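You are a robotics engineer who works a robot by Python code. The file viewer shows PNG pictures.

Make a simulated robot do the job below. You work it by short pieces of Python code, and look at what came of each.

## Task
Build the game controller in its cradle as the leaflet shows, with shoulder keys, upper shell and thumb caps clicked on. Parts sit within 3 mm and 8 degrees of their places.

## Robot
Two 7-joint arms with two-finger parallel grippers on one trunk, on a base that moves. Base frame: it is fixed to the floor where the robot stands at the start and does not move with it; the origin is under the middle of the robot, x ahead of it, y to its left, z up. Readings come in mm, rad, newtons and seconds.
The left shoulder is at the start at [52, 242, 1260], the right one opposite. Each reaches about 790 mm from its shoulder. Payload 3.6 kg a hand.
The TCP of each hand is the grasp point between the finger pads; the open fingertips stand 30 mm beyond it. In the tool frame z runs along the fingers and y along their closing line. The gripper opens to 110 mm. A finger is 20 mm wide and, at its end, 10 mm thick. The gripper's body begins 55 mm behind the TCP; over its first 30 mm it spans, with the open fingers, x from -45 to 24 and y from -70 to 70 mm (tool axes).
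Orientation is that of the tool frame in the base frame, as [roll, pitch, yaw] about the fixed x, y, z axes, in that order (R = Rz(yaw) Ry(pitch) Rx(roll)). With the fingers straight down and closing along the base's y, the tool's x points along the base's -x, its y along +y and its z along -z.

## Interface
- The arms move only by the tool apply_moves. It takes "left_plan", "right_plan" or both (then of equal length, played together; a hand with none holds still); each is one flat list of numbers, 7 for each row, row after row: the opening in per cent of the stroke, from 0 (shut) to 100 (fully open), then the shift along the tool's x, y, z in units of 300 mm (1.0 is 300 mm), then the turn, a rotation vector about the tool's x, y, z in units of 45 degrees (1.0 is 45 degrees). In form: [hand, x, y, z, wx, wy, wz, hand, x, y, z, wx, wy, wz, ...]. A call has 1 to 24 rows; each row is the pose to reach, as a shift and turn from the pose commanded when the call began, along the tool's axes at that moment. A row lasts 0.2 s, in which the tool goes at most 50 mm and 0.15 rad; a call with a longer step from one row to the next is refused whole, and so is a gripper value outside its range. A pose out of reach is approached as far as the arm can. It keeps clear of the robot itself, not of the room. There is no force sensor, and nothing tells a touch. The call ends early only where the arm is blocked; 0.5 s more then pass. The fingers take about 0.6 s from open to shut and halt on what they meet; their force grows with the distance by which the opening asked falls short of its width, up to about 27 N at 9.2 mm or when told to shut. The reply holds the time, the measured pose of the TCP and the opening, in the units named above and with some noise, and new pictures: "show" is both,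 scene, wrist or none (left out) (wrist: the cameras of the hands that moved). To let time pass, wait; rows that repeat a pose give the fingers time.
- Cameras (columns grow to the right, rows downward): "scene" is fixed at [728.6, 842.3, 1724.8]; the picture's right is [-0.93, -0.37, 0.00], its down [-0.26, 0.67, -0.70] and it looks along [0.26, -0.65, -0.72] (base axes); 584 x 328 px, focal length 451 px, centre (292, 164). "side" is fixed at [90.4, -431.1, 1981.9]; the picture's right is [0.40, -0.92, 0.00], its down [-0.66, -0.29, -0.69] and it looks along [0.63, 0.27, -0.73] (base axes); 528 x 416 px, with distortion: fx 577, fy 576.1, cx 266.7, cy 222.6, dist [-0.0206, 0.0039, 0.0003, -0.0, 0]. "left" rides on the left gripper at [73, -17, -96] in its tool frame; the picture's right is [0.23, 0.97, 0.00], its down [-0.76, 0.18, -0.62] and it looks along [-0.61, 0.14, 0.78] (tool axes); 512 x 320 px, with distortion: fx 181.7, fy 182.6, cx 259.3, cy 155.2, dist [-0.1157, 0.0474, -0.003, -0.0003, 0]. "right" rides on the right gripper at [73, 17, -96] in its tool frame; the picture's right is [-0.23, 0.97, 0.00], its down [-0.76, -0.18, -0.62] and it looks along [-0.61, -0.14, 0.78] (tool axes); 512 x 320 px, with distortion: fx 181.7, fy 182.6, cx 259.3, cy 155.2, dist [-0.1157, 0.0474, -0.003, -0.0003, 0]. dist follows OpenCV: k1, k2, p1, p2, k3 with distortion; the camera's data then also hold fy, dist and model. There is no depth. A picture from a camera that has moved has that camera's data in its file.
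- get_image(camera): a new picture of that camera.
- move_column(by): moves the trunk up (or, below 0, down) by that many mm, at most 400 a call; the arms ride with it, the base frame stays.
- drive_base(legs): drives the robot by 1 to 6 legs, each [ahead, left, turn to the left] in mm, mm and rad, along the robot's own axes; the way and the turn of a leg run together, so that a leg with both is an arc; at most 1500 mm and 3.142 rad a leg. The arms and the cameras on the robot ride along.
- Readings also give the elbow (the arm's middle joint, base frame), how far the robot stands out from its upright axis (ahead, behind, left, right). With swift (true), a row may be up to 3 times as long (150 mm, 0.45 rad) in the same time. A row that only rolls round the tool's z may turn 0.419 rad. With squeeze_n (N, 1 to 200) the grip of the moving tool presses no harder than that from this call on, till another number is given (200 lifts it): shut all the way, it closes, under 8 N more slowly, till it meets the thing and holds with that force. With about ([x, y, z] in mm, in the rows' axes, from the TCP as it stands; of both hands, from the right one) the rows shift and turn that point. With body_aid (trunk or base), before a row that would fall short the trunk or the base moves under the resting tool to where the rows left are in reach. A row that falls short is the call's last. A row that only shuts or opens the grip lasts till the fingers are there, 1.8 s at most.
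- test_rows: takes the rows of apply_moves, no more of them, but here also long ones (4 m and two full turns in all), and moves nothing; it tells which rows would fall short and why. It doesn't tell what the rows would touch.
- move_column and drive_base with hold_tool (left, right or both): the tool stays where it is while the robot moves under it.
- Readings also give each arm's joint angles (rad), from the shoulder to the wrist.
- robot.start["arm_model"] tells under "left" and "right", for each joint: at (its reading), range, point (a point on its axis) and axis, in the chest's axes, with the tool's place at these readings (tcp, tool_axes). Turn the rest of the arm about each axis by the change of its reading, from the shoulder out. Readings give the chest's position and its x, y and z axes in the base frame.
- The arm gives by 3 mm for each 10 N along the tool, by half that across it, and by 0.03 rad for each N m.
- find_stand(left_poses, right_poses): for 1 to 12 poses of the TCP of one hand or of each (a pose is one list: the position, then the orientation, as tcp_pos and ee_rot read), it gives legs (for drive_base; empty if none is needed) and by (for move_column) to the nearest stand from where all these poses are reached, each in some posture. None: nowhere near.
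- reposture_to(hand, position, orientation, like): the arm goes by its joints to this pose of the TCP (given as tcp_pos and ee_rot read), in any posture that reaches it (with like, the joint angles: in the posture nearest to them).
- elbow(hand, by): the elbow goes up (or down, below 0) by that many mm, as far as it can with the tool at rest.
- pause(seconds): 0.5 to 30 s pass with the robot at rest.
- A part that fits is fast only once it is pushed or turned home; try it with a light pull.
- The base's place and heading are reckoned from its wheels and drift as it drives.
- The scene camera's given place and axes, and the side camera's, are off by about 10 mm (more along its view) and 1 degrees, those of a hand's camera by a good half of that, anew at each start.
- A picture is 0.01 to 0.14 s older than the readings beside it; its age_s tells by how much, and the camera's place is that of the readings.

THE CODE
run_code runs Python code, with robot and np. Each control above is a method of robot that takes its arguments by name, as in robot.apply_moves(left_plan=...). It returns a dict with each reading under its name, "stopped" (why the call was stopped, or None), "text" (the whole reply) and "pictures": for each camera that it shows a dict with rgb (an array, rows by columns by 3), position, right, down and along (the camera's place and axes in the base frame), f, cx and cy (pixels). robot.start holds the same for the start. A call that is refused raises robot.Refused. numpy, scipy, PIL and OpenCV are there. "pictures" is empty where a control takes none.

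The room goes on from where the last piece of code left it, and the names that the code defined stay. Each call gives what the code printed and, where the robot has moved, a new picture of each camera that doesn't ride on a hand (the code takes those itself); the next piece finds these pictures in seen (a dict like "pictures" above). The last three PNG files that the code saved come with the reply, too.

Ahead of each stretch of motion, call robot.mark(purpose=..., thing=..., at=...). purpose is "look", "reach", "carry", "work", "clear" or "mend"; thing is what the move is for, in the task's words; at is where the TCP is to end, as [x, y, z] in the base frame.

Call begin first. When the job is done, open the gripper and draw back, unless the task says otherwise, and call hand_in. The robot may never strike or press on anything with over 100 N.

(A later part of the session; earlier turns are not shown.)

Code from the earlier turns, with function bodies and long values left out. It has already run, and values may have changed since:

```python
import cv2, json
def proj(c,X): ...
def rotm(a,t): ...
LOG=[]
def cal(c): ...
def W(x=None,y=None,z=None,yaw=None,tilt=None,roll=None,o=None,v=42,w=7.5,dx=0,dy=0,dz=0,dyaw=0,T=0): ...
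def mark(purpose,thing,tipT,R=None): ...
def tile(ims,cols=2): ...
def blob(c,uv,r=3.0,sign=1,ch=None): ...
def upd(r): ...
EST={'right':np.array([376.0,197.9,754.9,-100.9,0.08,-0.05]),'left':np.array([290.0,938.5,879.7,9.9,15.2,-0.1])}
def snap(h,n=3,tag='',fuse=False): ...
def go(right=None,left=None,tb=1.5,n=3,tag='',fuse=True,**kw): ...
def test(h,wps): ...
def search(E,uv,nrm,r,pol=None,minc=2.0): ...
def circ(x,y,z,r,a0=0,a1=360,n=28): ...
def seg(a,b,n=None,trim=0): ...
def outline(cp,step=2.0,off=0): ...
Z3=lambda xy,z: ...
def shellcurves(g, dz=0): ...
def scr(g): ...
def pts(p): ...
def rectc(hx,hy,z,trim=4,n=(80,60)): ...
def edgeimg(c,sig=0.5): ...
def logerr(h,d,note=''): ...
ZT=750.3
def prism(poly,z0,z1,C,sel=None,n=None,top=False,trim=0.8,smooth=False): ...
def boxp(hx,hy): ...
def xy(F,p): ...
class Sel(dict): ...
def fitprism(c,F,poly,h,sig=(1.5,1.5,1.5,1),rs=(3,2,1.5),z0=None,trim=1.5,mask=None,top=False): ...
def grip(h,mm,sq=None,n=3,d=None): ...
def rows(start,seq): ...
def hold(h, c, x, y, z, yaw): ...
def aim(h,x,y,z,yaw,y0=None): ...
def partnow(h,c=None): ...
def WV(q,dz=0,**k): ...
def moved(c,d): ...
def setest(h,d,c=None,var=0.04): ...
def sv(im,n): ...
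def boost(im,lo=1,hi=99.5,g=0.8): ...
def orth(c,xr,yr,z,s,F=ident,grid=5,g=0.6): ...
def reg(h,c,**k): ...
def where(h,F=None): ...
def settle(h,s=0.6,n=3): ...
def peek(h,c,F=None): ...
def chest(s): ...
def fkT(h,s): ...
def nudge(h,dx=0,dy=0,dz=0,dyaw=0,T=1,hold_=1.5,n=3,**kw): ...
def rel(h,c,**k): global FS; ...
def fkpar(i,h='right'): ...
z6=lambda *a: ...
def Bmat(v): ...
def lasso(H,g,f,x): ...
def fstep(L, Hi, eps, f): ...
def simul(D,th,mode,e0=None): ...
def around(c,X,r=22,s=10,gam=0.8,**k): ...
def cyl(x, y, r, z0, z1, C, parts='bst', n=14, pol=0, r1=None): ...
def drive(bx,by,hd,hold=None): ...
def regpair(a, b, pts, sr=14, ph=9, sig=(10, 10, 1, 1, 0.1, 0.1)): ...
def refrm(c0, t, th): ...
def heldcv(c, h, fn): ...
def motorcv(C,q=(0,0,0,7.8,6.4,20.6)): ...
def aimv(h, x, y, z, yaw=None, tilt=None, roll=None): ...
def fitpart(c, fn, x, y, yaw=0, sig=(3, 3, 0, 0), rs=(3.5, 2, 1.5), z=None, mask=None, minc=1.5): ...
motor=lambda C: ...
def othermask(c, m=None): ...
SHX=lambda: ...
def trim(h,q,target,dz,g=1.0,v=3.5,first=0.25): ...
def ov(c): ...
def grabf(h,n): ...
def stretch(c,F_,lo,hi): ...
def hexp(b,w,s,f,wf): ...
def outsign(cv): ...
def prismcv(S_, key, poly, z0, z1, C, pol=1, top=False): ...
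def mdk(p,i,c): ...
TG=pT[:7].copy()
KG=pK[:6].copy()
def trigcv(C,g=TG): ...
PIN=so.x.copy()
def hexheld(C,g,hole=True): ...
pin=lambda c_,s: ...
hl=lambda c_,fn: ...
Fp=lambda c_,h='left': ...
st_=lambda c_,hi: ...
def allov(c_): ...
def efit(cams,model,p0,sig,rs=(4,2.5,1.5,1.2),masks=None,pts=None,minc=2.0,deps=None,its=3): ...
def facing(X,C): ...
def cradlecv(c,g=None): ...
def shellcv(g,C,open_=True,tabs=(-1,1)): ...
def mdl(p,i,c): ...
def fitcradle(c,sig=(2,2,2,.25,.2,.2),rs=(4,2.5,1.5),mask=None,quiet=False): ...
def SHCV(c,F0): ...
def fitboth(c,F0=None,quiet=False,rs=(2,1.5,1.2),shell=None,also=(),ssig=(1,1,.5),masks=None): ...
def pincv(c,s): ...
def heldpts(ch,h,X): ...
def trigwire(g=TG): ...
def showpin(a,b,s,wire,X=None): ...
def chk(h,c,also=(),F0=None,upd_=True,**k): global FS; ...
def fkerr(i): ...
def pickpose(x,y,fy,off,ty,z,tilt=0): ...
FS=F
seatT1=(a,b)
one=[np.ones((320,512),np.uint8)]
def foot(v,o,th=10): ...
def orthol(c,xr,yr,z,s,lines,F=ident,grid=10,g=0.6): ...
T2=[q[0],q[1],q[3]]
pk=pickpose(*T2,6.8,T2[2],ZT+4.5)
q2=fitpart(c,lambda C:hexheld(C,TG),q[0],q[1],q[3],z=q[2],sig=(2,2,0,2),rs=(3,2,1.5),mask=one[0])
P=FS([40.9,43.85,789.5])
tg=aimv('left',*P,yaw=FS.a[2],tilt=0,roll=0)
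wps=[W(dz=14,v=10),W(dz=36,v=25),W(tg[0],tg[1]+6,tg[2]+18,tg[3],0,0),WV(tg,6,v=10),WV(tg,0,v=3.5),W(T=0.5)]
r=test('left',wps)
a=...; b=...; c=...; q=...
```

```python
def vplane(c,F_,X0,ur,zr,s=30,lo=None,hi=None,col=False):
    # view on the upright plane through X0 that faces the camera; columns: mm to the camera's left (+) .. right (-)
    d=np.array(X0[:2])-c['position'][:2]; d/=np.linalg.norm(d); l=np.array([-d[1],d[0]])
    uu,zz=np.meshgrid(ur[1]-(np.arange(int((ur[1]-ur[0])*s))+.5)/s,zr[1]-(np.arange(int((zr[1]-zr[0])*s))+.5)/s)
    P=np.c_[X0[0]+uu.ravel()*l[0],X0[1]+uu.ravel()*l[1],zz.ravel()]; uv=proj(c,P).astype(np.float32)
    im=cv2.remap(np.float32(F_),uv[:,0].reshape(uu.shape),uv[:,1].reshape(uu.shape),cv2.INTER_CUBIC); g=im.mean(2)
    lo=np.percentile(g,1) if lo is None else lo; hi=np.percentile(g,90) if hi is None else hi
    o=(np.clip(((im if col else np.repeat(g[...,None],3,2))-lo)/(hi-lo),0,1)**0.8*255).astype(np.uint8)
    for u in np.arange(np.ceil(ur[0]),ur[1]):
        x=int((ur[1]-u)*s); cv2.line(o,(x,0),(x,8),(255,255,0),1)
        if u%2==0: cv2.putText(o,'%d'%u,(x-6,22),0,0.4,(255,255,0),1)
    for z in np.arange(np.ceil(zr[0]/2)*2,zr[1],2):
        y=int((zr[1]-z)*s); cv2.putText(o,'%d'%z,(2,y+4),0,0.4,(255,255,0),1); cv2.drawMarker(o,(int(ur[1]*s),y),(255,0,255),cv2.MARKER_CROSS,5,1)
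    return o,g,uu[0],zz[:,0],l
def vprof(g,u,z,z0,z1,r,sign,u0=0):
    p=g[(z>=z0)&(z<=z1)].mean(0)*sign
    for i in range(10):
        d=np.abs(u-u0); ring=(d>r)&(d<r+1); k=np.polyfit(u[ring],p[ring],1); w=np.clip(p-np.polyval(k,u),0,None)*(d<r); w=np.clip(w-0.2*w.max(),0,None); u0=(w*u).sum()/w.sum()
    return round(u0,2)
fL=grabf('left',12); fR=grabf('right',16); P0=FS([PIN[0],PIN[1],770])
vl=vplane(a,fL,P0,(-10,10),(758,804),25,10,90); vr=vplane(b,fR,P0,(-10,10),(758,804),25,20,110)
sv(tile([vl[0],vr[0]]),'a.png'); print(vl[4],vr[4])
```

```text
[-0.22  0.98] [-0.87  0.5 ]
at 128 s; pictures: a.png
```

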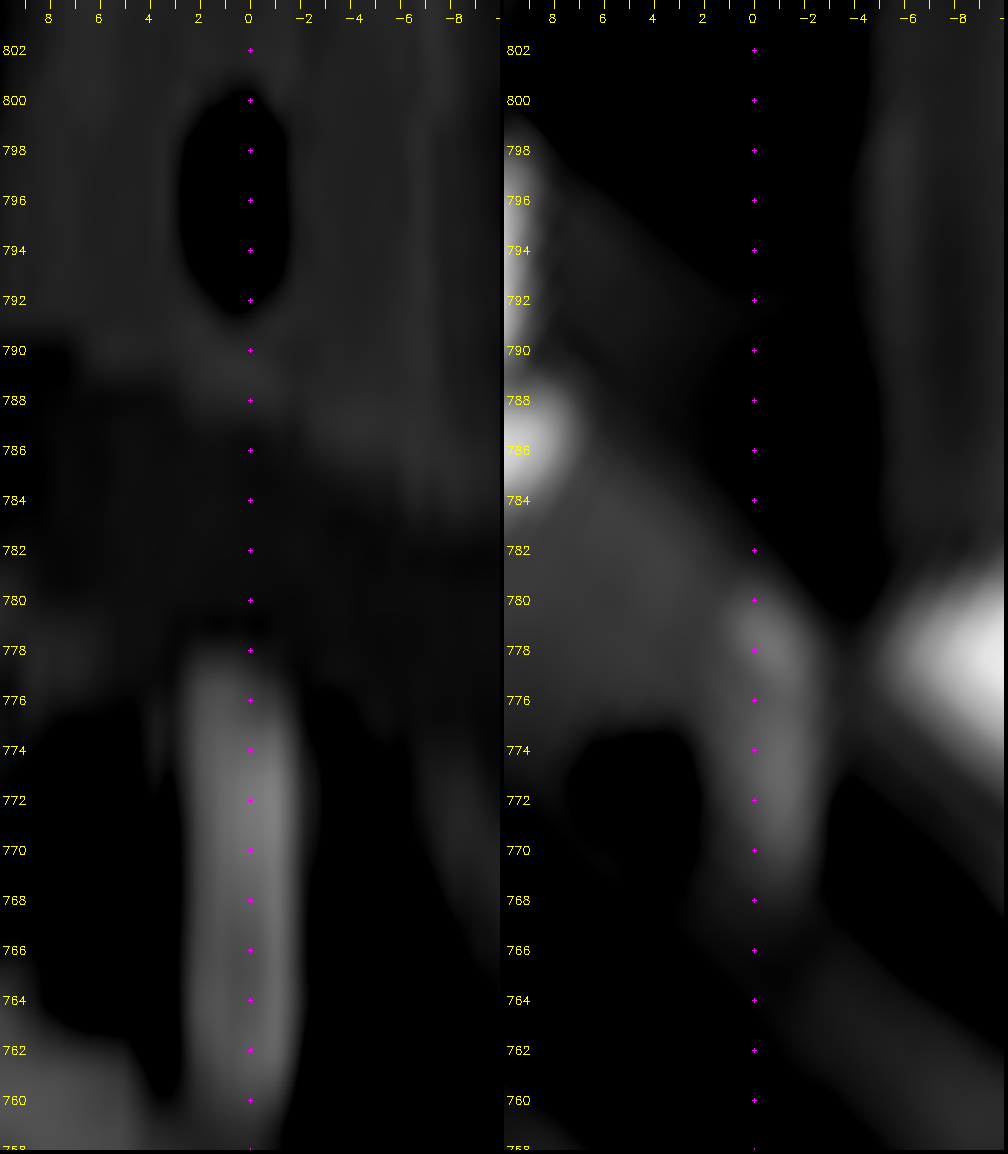

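```python
vr2=vplane(b,fR,P0,(-10,10),(758,808),22,5,35); vl2=vplane(a,fL,P0,(-10,10),(758,808),22,0,35)
sv(tile([vl2[0],vr2[0]]),'a.png')
print('L pin',vprof(*vl[1:4],762,775,3.2,1),'hole',vprof(*vl[1:4],794,798,3.3,-1),'R pin',vprof(*vr[1:4],770,779,3.2,1),'hole',vprof(*vr[1:4],795,799,3.0,-1))
for v in(vl,vr):
    g,u,z=v[1:4]; print(np.round(g[(z>768)&(z<775)].mean(0)[125:376:10]))
```

```text
L pin 0.09 hole 0.59 R pin -0.65 hole -1.29
[ 8.  8.  9.  9.  8. 10. 16. 23. 29. 32. 34. 35. 37. 38. 39. 39. 33. 23. 14. 11.  7.  6.  5.  6.  7.  7.]
[15. 14. 14. 14. 14. 16. 19. 22. 26. 29. 31. 34. 36. 39. 41. 43. 42. 39. 34. 28. 23. 19. 17. 16. 17. 17.]
at 128 s; pictures: a.png
```

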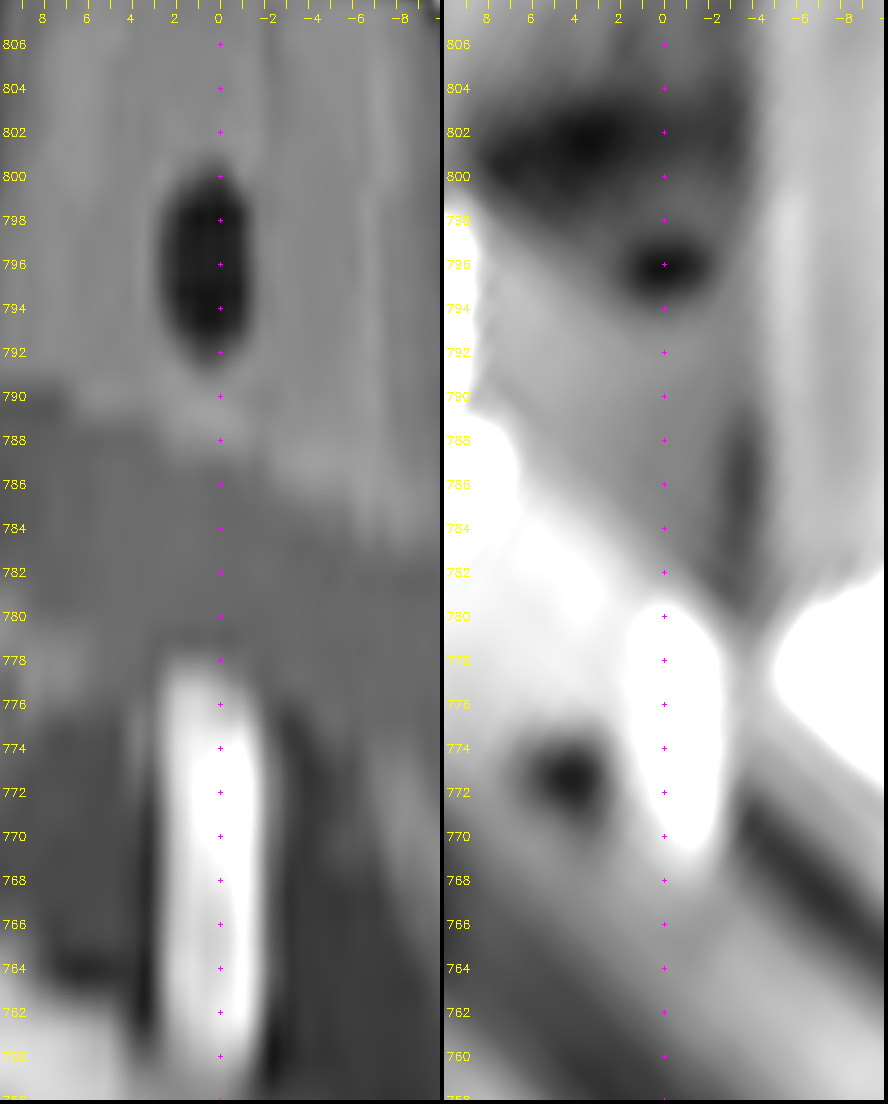

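```python
c=trim('left',q,(40.75,43.82),-6.0,v=2.5)
a,q=chk('left',c,[snap('right',5)]); b=fitboth.cams[1]; print(fkerr(c['id']))
```

```text
left #89 t=129.4 rows=5 est [165.2  339.44 785.    -0.37  -0.01  -0.36] meas-pred [-0.06 -0.57  0.22 -0.11  0.03 -0.05] open 27.4 q [ 0.99  0.4  -1.43  1.62  1.48 -1.76  2.25] chz 1240.9
err [-1.05  0.22 -0.7   0.12 -0.03  0.04] shell in cradle [ 8.42 -0.35] -0.57 sd [0.05 0.05 0.04] n=865 med=0.14px
   part in shell [ 40.6   43.6  781.64] ypr [ 0.09  0.05 -0.32]
[-1.21 -0.79  1.56 -0.1   0.05 -0.17]
at 129 s; pictures: scene, side
```

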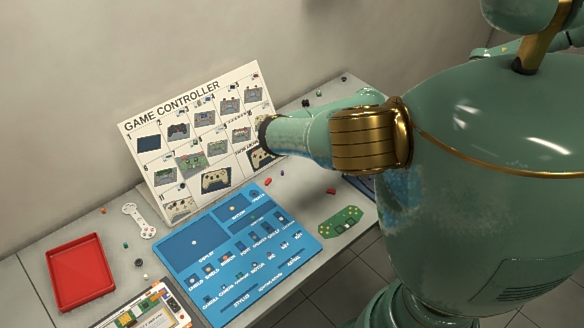

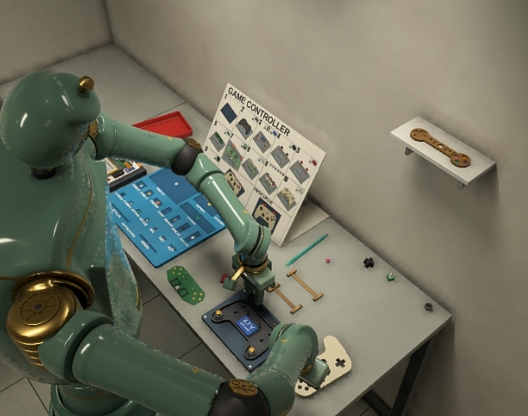

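```python
c=trim('left',q,(40.7,43.75),-7.0,v=2.5)
a,q=chk('left',c,[snap('right',5)]); b=fitboth.cams[1]; print(fkerr(c['id']),blob(c,(260,131),3,-1))
showpin(a,b,1,trigwire())
```

```text
left #91 t=130.6 rows=5 est [165.3  339.59 778.    -0.37  -0.01  -0.36] meas-pred [ 0.54  1.    0.83 -0.01  0.21  0.19] open 27.4 q [ 0.98  0.39 -1.43  1.6   1.46 -1.75  2.23] chz 1240.9
err [-0.41  0.74 -0.47  0.13  0.14  0.38] shell in cradle [ 9.1  -0.03] -0.65 sd [0.05 0.05 0.04] n=825 med=0.13px
   part in shell [ 40.61  44.01 774.85] ypr [ 0.18 -0.13  0.02]
[-0.41  0.4   1.33 -0.15  0.3   0.31] [259.93 131.25]
at 131 s; pictures: scene, side, a.png
```

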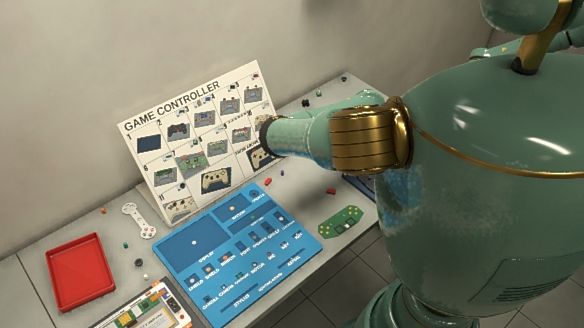

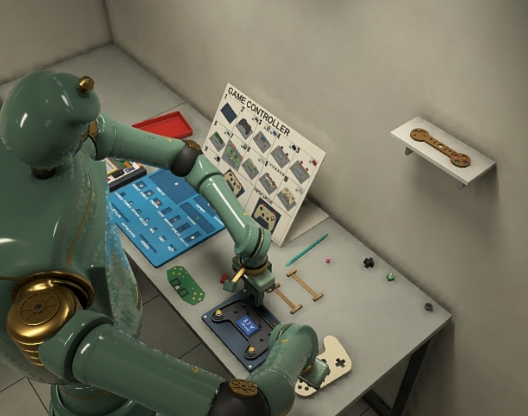

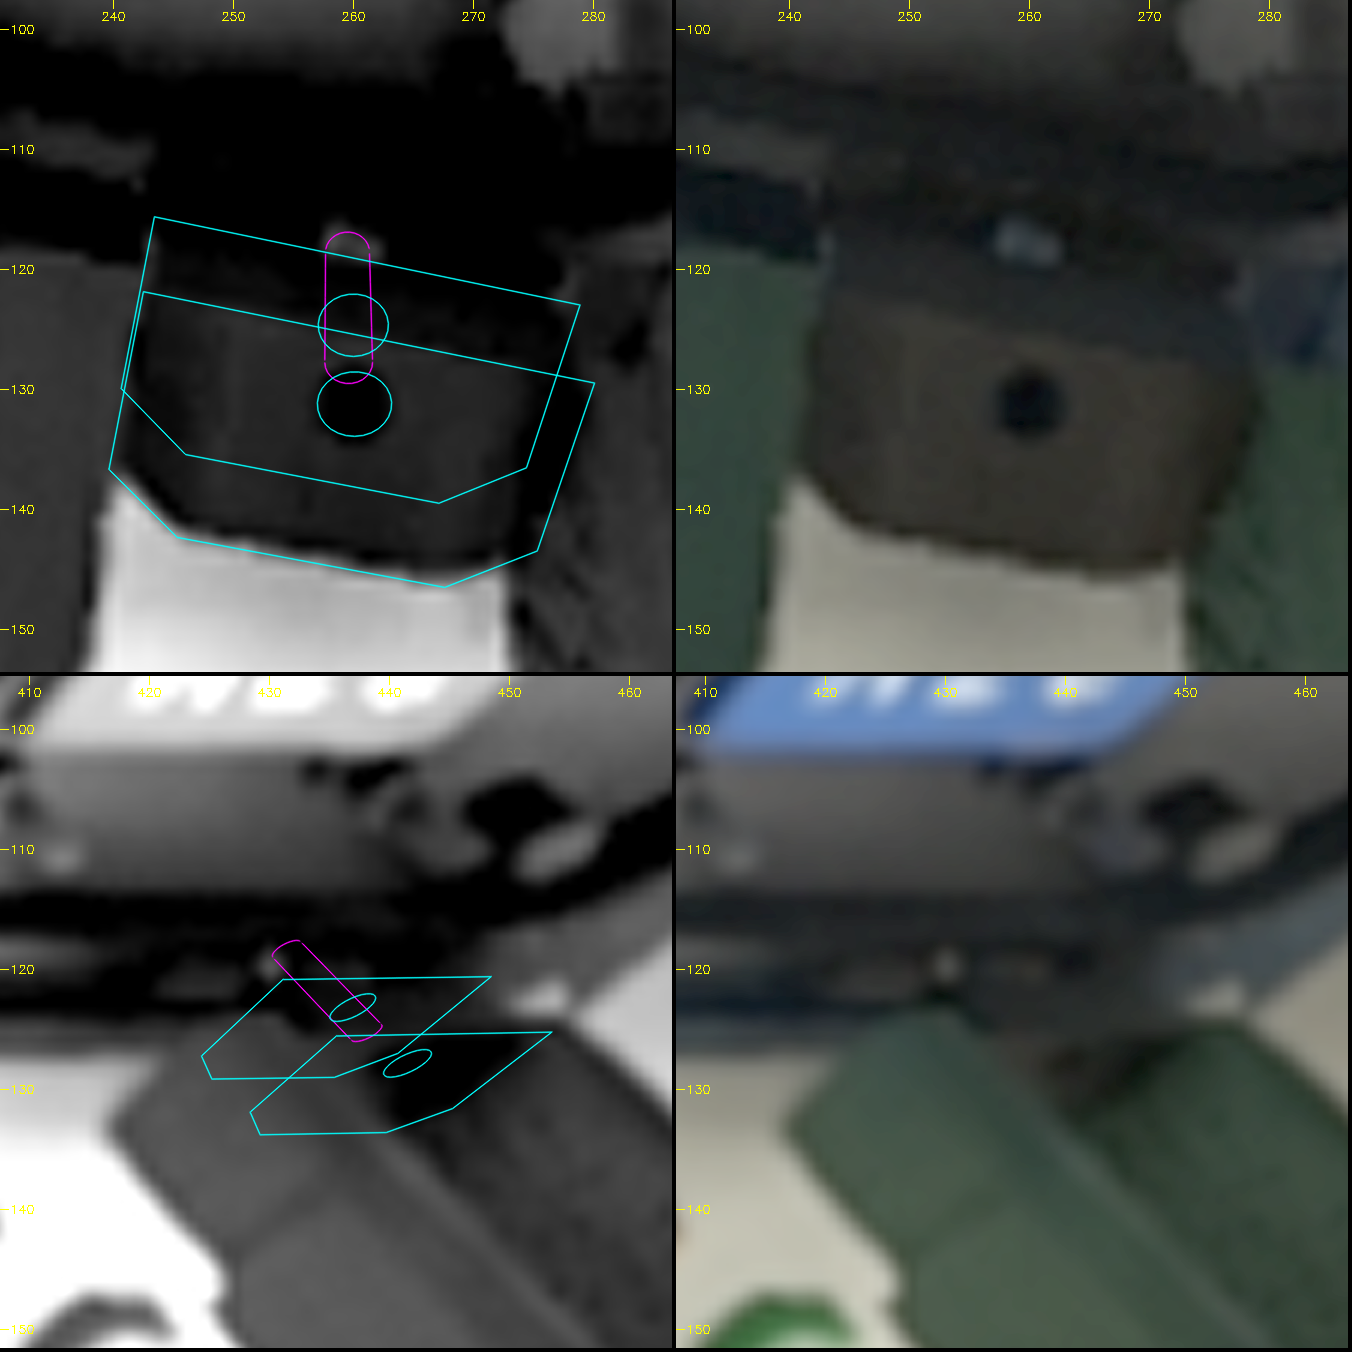

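```python
c=trim('left',q,q[:2],-11.2,v=3.5,first=0.2)
a,q=chk('left',c,[snap('right',5)]); b=fitboth.cams[1]; print(fkerr(c['id']))
showpin(a,b,1,trigwire())
```

```text
left #93 t=131.9 rows=6 est [165.3  339.59 766.8   -0.37  -0.01  -0.36] meas-pred [-0.13 -0.08  3.31  0.03  0.22  0.23] open 27.4 q [ 0.96  0.38 -1.43  1.57  1.44 -1.73  2.22] chz 1241.0
err [-0.87  0.25  1.6   0.14  0.22  0.33] shell in cradle [9.68 0.13] -0.86 sd [0.05 0.05 0.04] n=810 med=0.15px
   part in shell [ 39.42  43.5  765.71] ypr [ 0.4  -0.2  -0.03]
[-1.46 -0.17  3.22 -0.09  0.31  0.31]
at 132 s; pictures: scene, side, a.png
```

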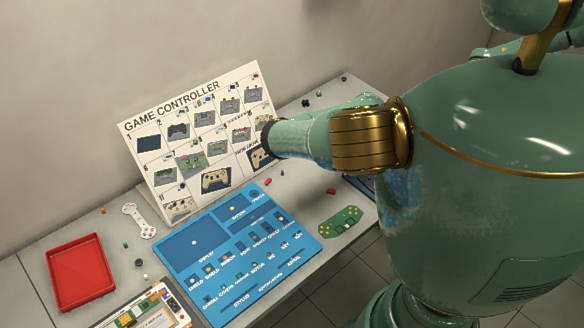

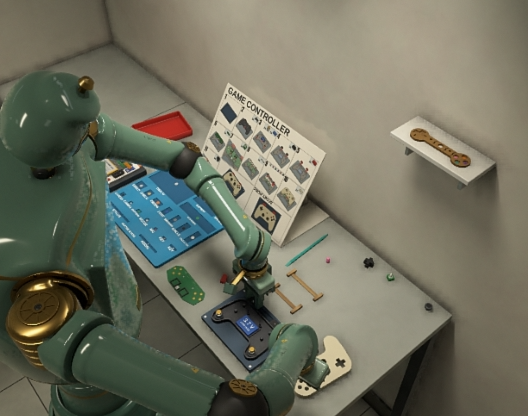

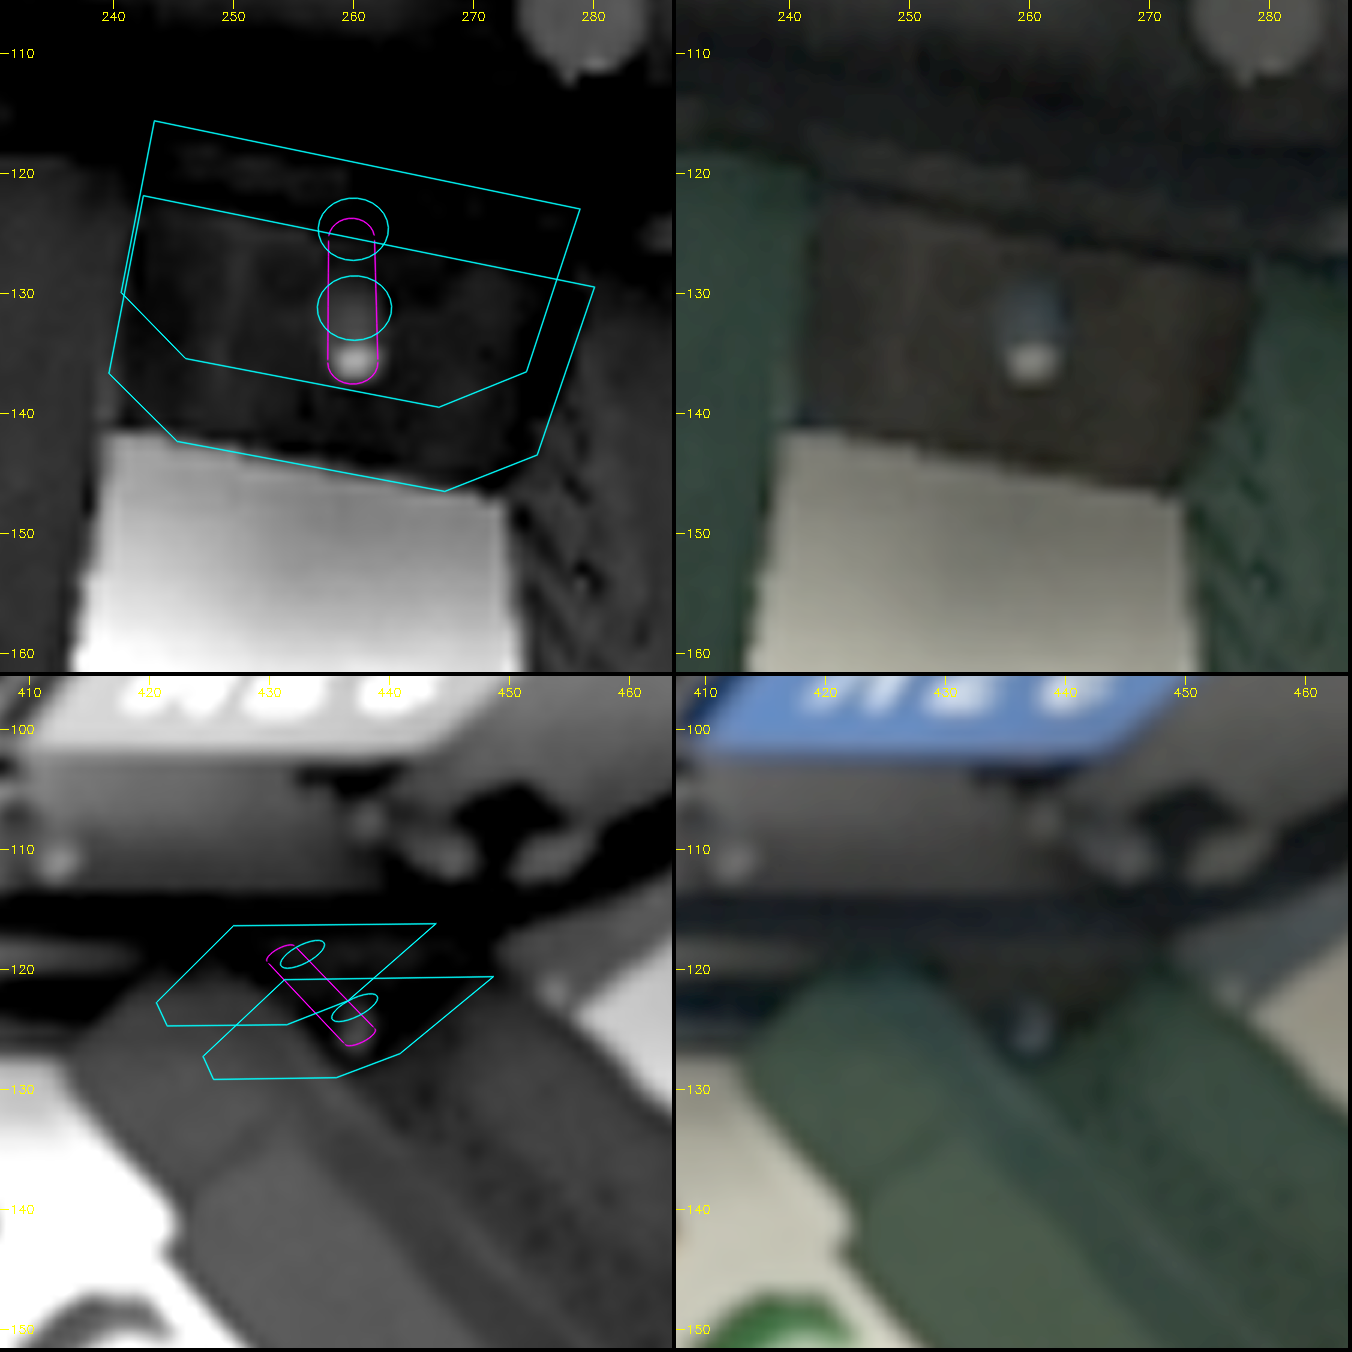

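```python
pressT2=(a,b)
mark('clear','trigger',EST['left']+[0,0,36,0,0,0])
c=go(left=[W(o=37,dz=1.5,T=2.5),W(dz=14,v=10),W(dz=22,dy=8,v=22)],tb=1.0,fuse=False,n=8)
cR=snap('right',8)
d,F=fitboth(c,also=[cR]); FS=F; a,b=fitboth.cams; seatT2=(a,b); print(fkerr(c['id']))
ims=[]
for c_ in(a,b):
    for s in(1,-1):
        wire=[FS(x+[41.3,s*43.85,763]) for x in trigwire()]
        ims+=[around(c_,FS([42,s*44,772]),24,10,0.55),around(c_,FS([42,s*44,772]),24,10,0.55,lines=[proj(c_,x) for x in wire[1:3]]+[(proj(c_,FS(circ(PIN[0],s*PIN[1],PIN[2],2))),1)])]
sv(tile(ims,4),'a.png'); sv(cv2.resize(c['rgb'],None,fx=3,fy=3,interpolation=cv2.INTER_CUBIC),'b.png')
```

```text
left #95 t=133.6 rows=6 est [165.3  347.59 804.3   -0.37  -0.01  -0.36] meas-pred [ 0.52  0.08 -1.19  0.06  0.16  0.15] open 36.4 q [ 1.02  0.43 -1.43  1.69  1.53 -1.81  2.3 ] chz 1240.9
err [-0.75  0.64 -1.99  0.13  0.16  0.28] shell in cradle [9.62 0.13] -0.85 sd [0.04 0.05 0.03] n=933 med=0.13px
[ 0.01  0.64 -0.18  0.11  0.25  0.3 ]
at 134 s; pictures: scene, side, a.png, b.png
```

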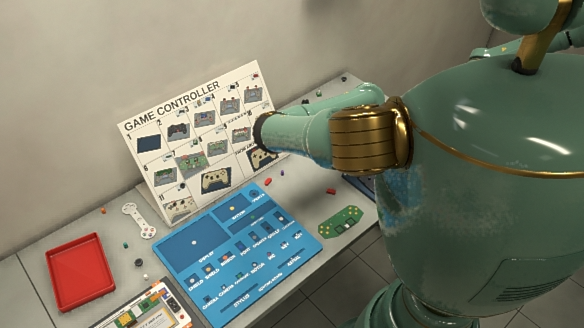

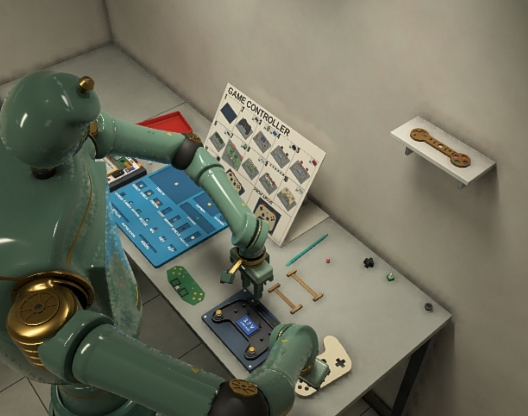

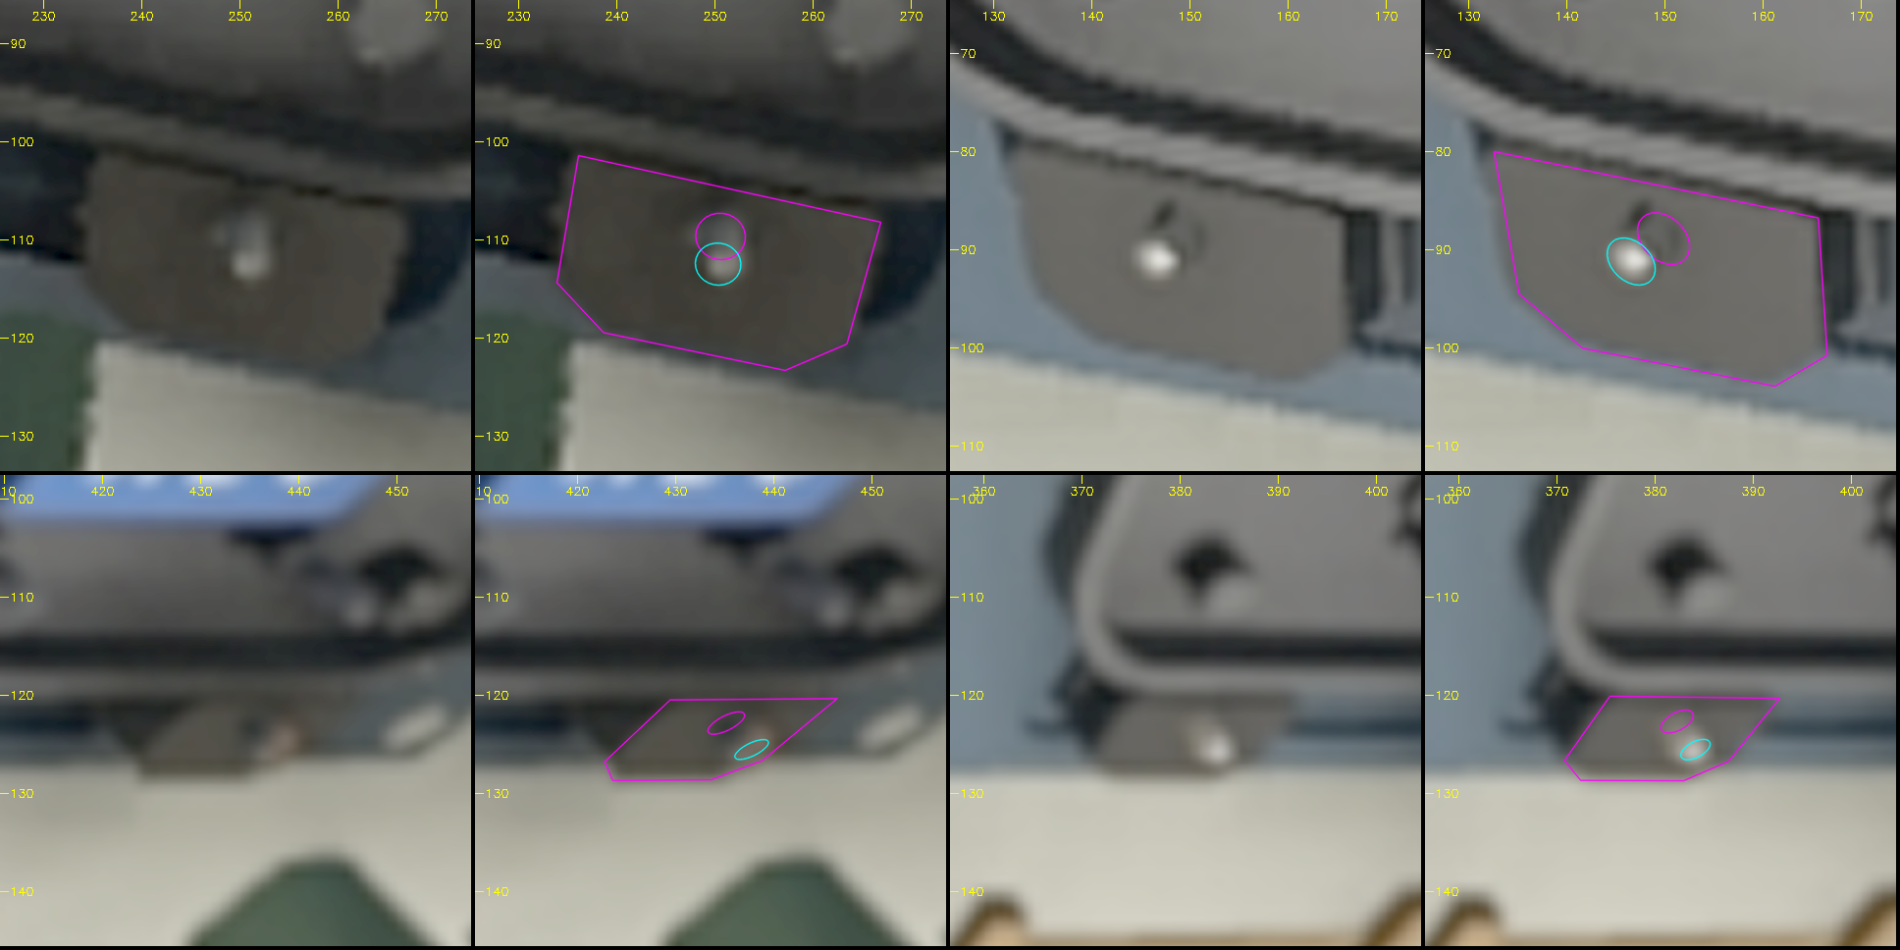

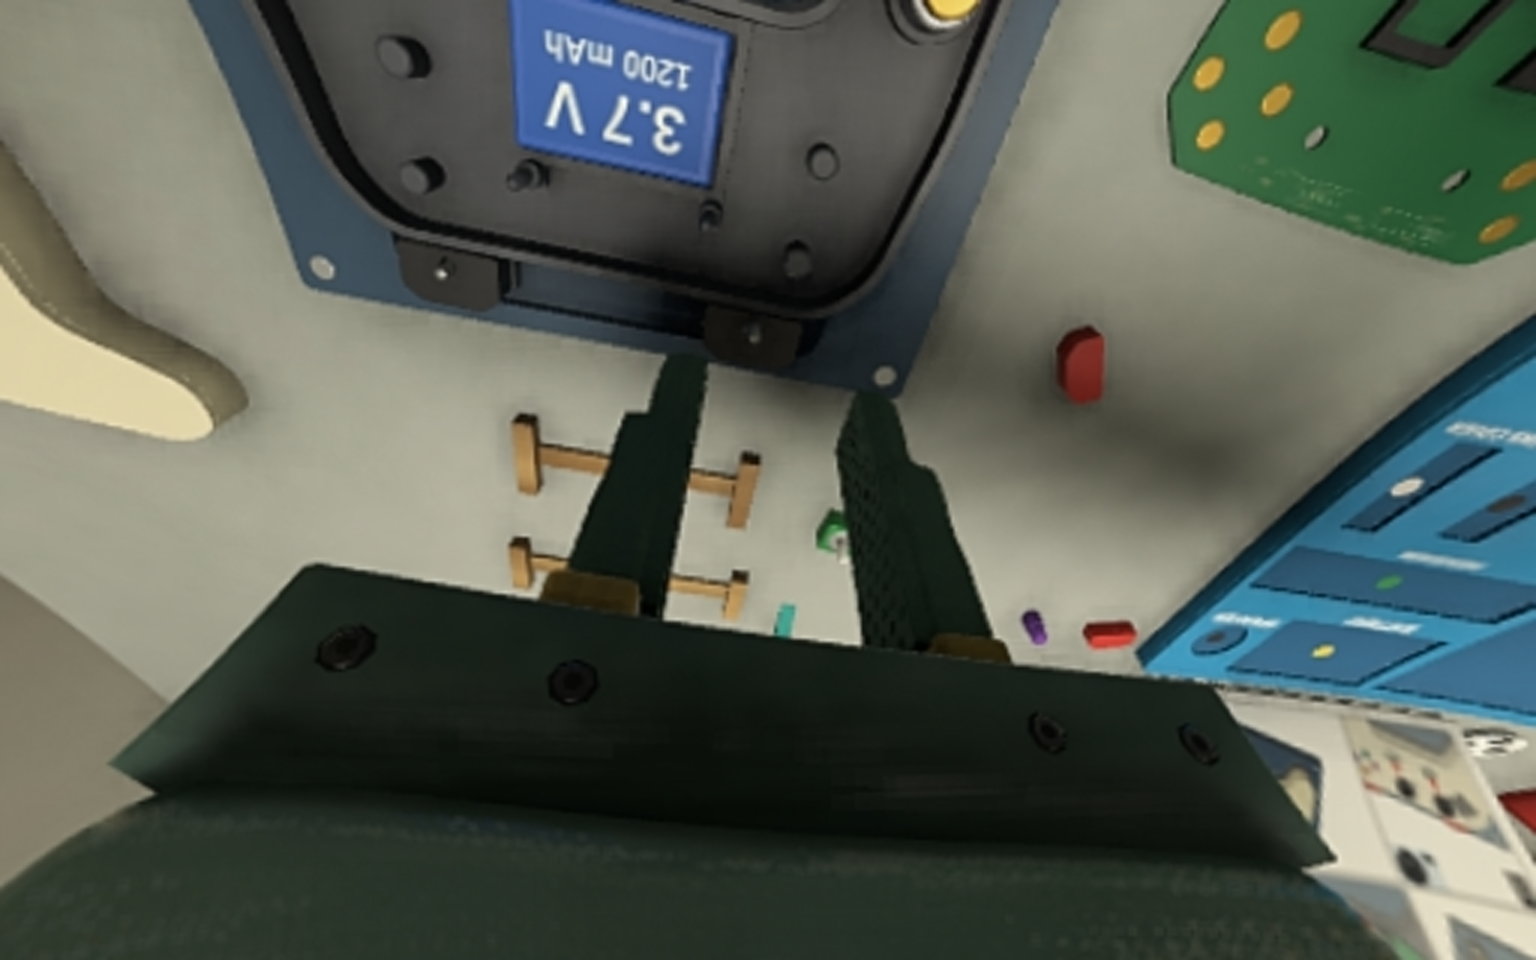

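```python
def inshell(c,F):
    c=dict(c); Rz=rotm([0,0,1],np.radians(-F.a[2])); c['position']=F.inv(c['position'])
    for k in('right','down','along'): c[k]=Rz@np.array(c[k])
    return c
V={}
for nm,pair in(('T1',seatT1),('T2',seatT2)):
    d,F=fitboth(cal(LOG[pair[0]['id']]),also=[cal(LOG[pair[1]['id']])],quiet=True)
    V[nm+'L'],V[nm+'R']=[inshell(x,F) for x in fitboth.cams]
ims=[]
for s in(1,-1):
    for k,c_ in V.items(): ims.append(around(c_,[PIN[0],s*PIN[1],PIN[2]],9,24,0.55,grid=2,pts=[proj(c_,[PIN[0],s*PIN[1],PIN[2]])[0]]))
for s in(1,-1):
    for k,c_ in V.items(): ims.append(around(c_,[13,s*23,775],14,16,0.55,grid=4,pts=proj(c_,[[13,s*23,780],[13,s*23,771]])))
sv(tile(ims,4),'a.png')
```

```text
at 134 s; pictures: a.png
```

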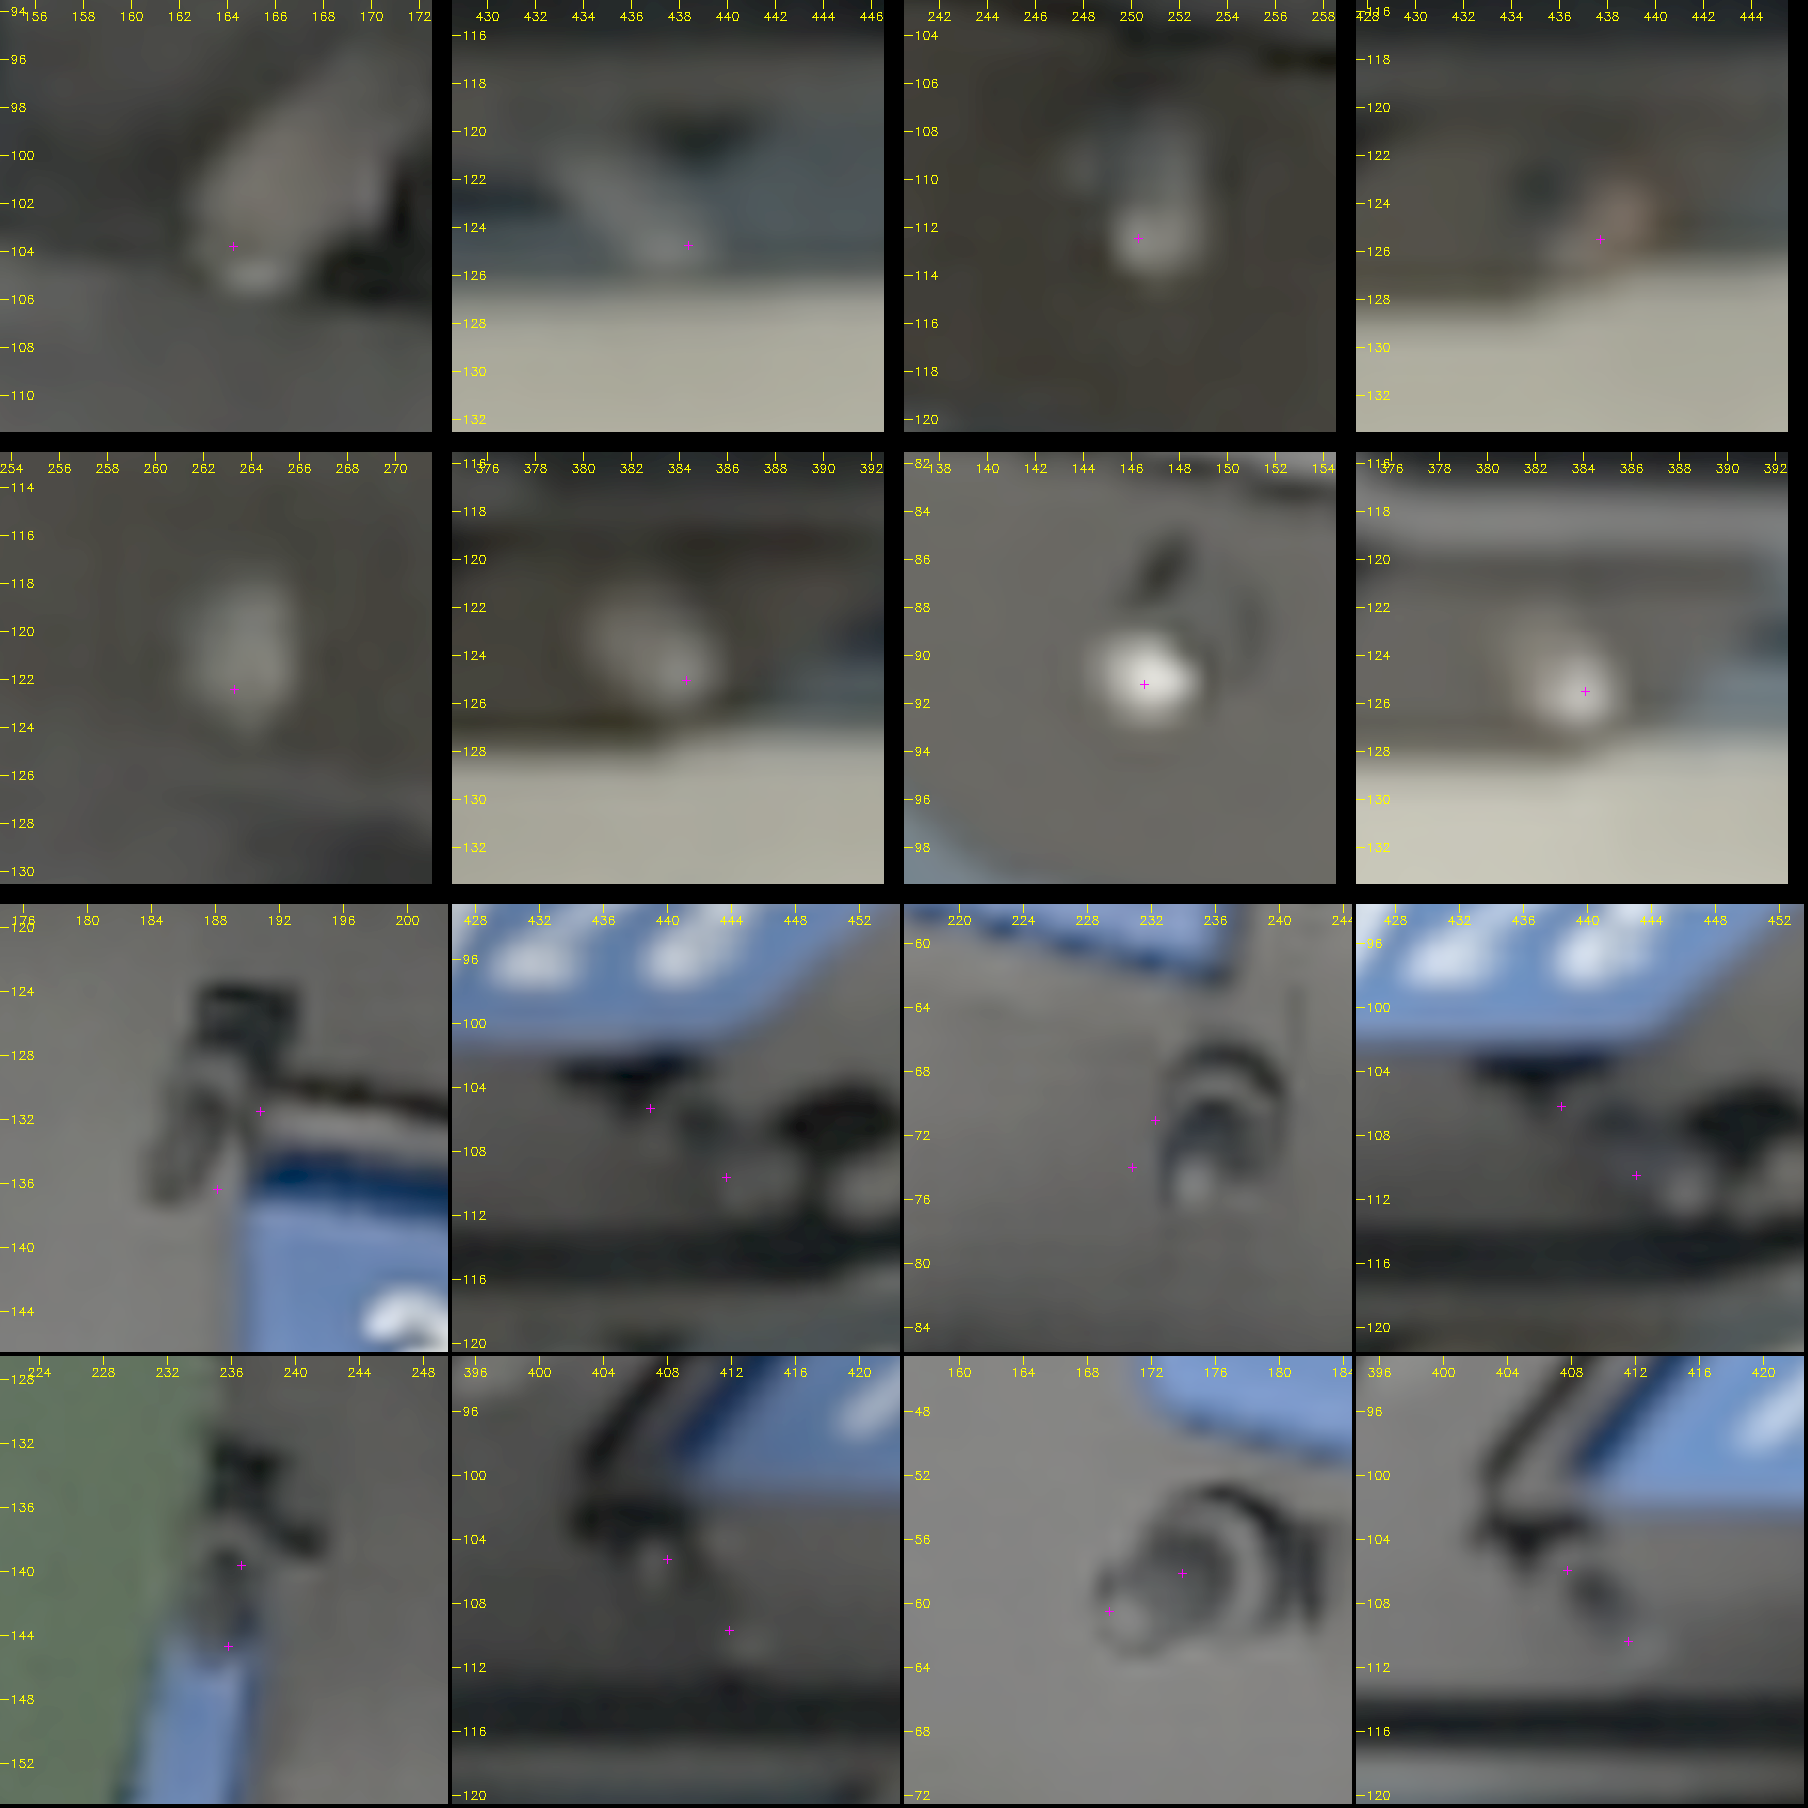

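```python
def keycv(C,g=KG): return prismcv(Sel(),0,hexp(*g[:5]),0,g[5],C,pol=0)
print(KG)
q=fitpart(a,keycv,153.5,459.1,-57.9,sig=(5,5,0,6),rs=(6,3.5,2,1.5)); K1=[q[0],q[1],q[3]]
im1=around(a,[q[0],q[1],ZT+5],25,12,0.7,lines=efit.lines[0])
pk=pickpose(*K1,0.5,K1[2],ZT+4.7)
mark('reach','shoulder key',pk)
c=go(left=[W(pk[0],pk[1]-25,800,pk[3]*0.85,0,0),WV(pk,26,v=22),WV(pk,20,v=4,T=1)])
q=fitpart(c,keycv,K1[0],K1[1],K1[2],sig=(4,4,0,4),rs=(4,2.5,1.5))
sv(tile([im1,around(c,[q[0],q[1],ZT+5],25,12,0.7,lines=efit.lines[0]),around(c,[q[0],q[1],ZT+5],25,12,0.7)],3),'a.png'); hoverK1=c; print(fkerr(c['id']))
```

```text
[ 4.8  12.6   3.59  7.48  7.92  9.15]
part [152.73 457.16 750.3  -58.44] sd [0.07 0.06 0.   0.44] n=80 med=0.11px
left #97 t=136.5 rows=12 est [152.74 457.38 775.23 -58.25  -0.14   0.03] meas-pred [-0.39  0.99  0.35  0.28 -0.2   0.04] open 36.4 q [ 0.9   0.74 -1.48  1.96  1.38 -1.67  1.24] chz 1240.9
part [154.12 458.6  750.3  -58.23] sd [0.06 0.05 0.   0.43] n=80 med=0.15px
[-2.03  0.97  1.48  0.31 -0.17  0.09]
at 136 s; pictures: scene, side, a.png
```

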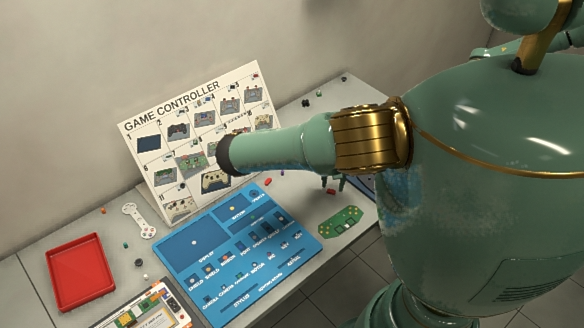

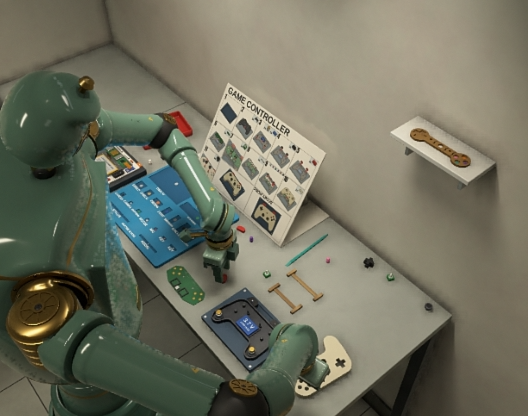

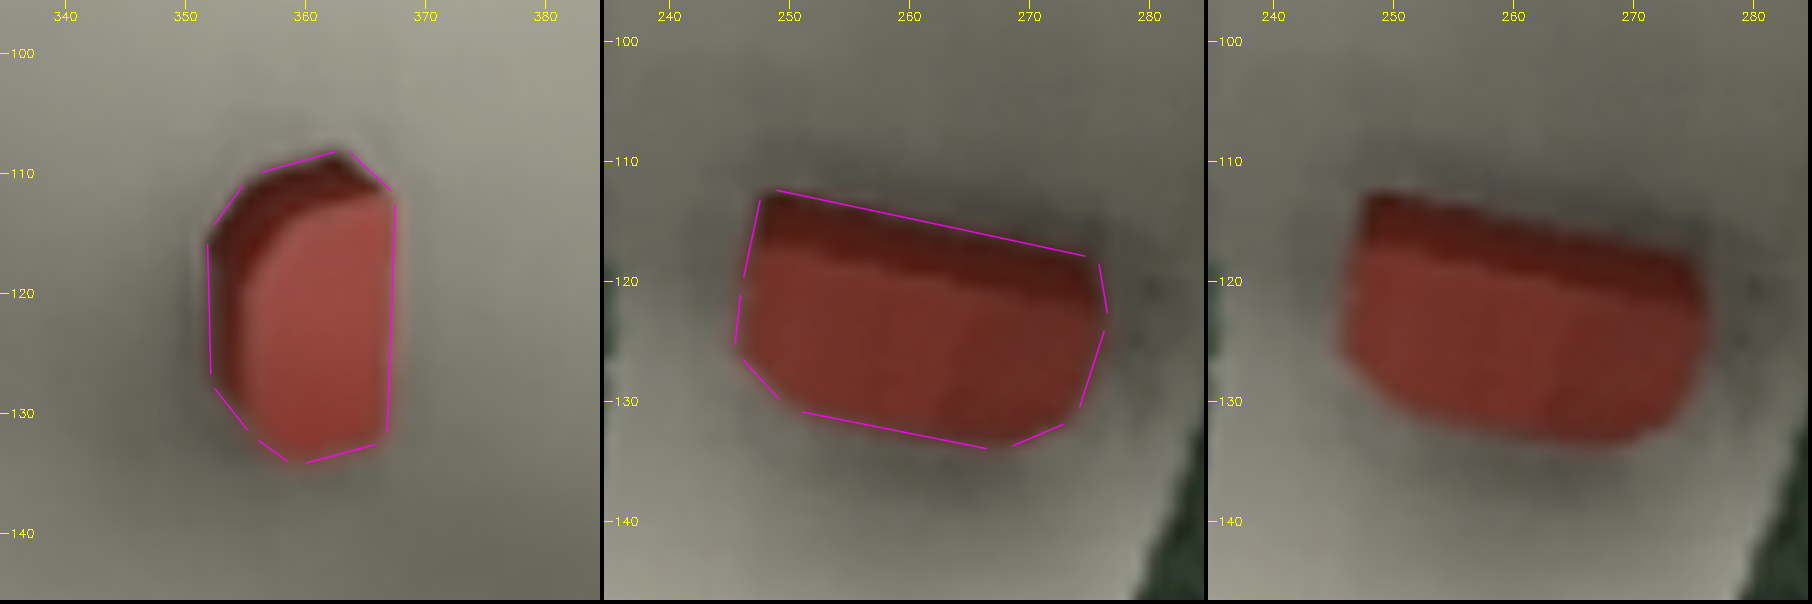

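```python
YOFF={'left':-0.65,'right':-0.1}
def pickpose(x,y,fy,off,ty,z,tilt=0,h='left'):
    t=np.radians(ty); k=-YOFF[h]
    return np.array([x+off*np.cos(np.radians(fy))-k*np.sin(t),y+off*np.sin(np.radians(fy))+k*np.cos(t),z,ty,tilt,0.])
K1=[q[0],q[1],q[3]]; pk=pickpose(*K1,0.5,K1[2],ZT+4.2); pk[3:]=EST['left'][3:]
c=go(left=[WV(pk,14,v=9,T=1),WV(pk,0,v=6),W(T=1)],tb=0.7,fuse=False,n=6)
q=fitpart(c,keycv,*K1,sig=(2,2,1.5,2),rs=(3,2,1.5),mask=one[0]); lowK1=c
sv(around(c,[K1[0],K1[1],ZT+5],30,12,0.7,lines=efit.lines[0]),'a.png'); print(c['R'].T@(q[:3]-c['p'])-[0,0,30],fkerr(c['id']))
```

```text
left #98 t=137.8 rows=6 est [154.94 458.52 754.5  -58.25  -0.14   0.03] meas-pred [ 0.12 -0.15  0.94  0.09 -0.11 -0.01] open 36.4 q [ 0.87  0.72 -1.48  1.89  1.33 -1.61  1.19] chz 1240.9
part [153.53 459.66 751.18 -58.69] sd [0.19 0.2  0.43 0.46] n=80 med=0.15px
[ 1.7  -0.6   3.32] [-1.79 -1.24  1.08  0.06  0.03  0.02]
at 138 s; pictures: scene, side, a.png
```

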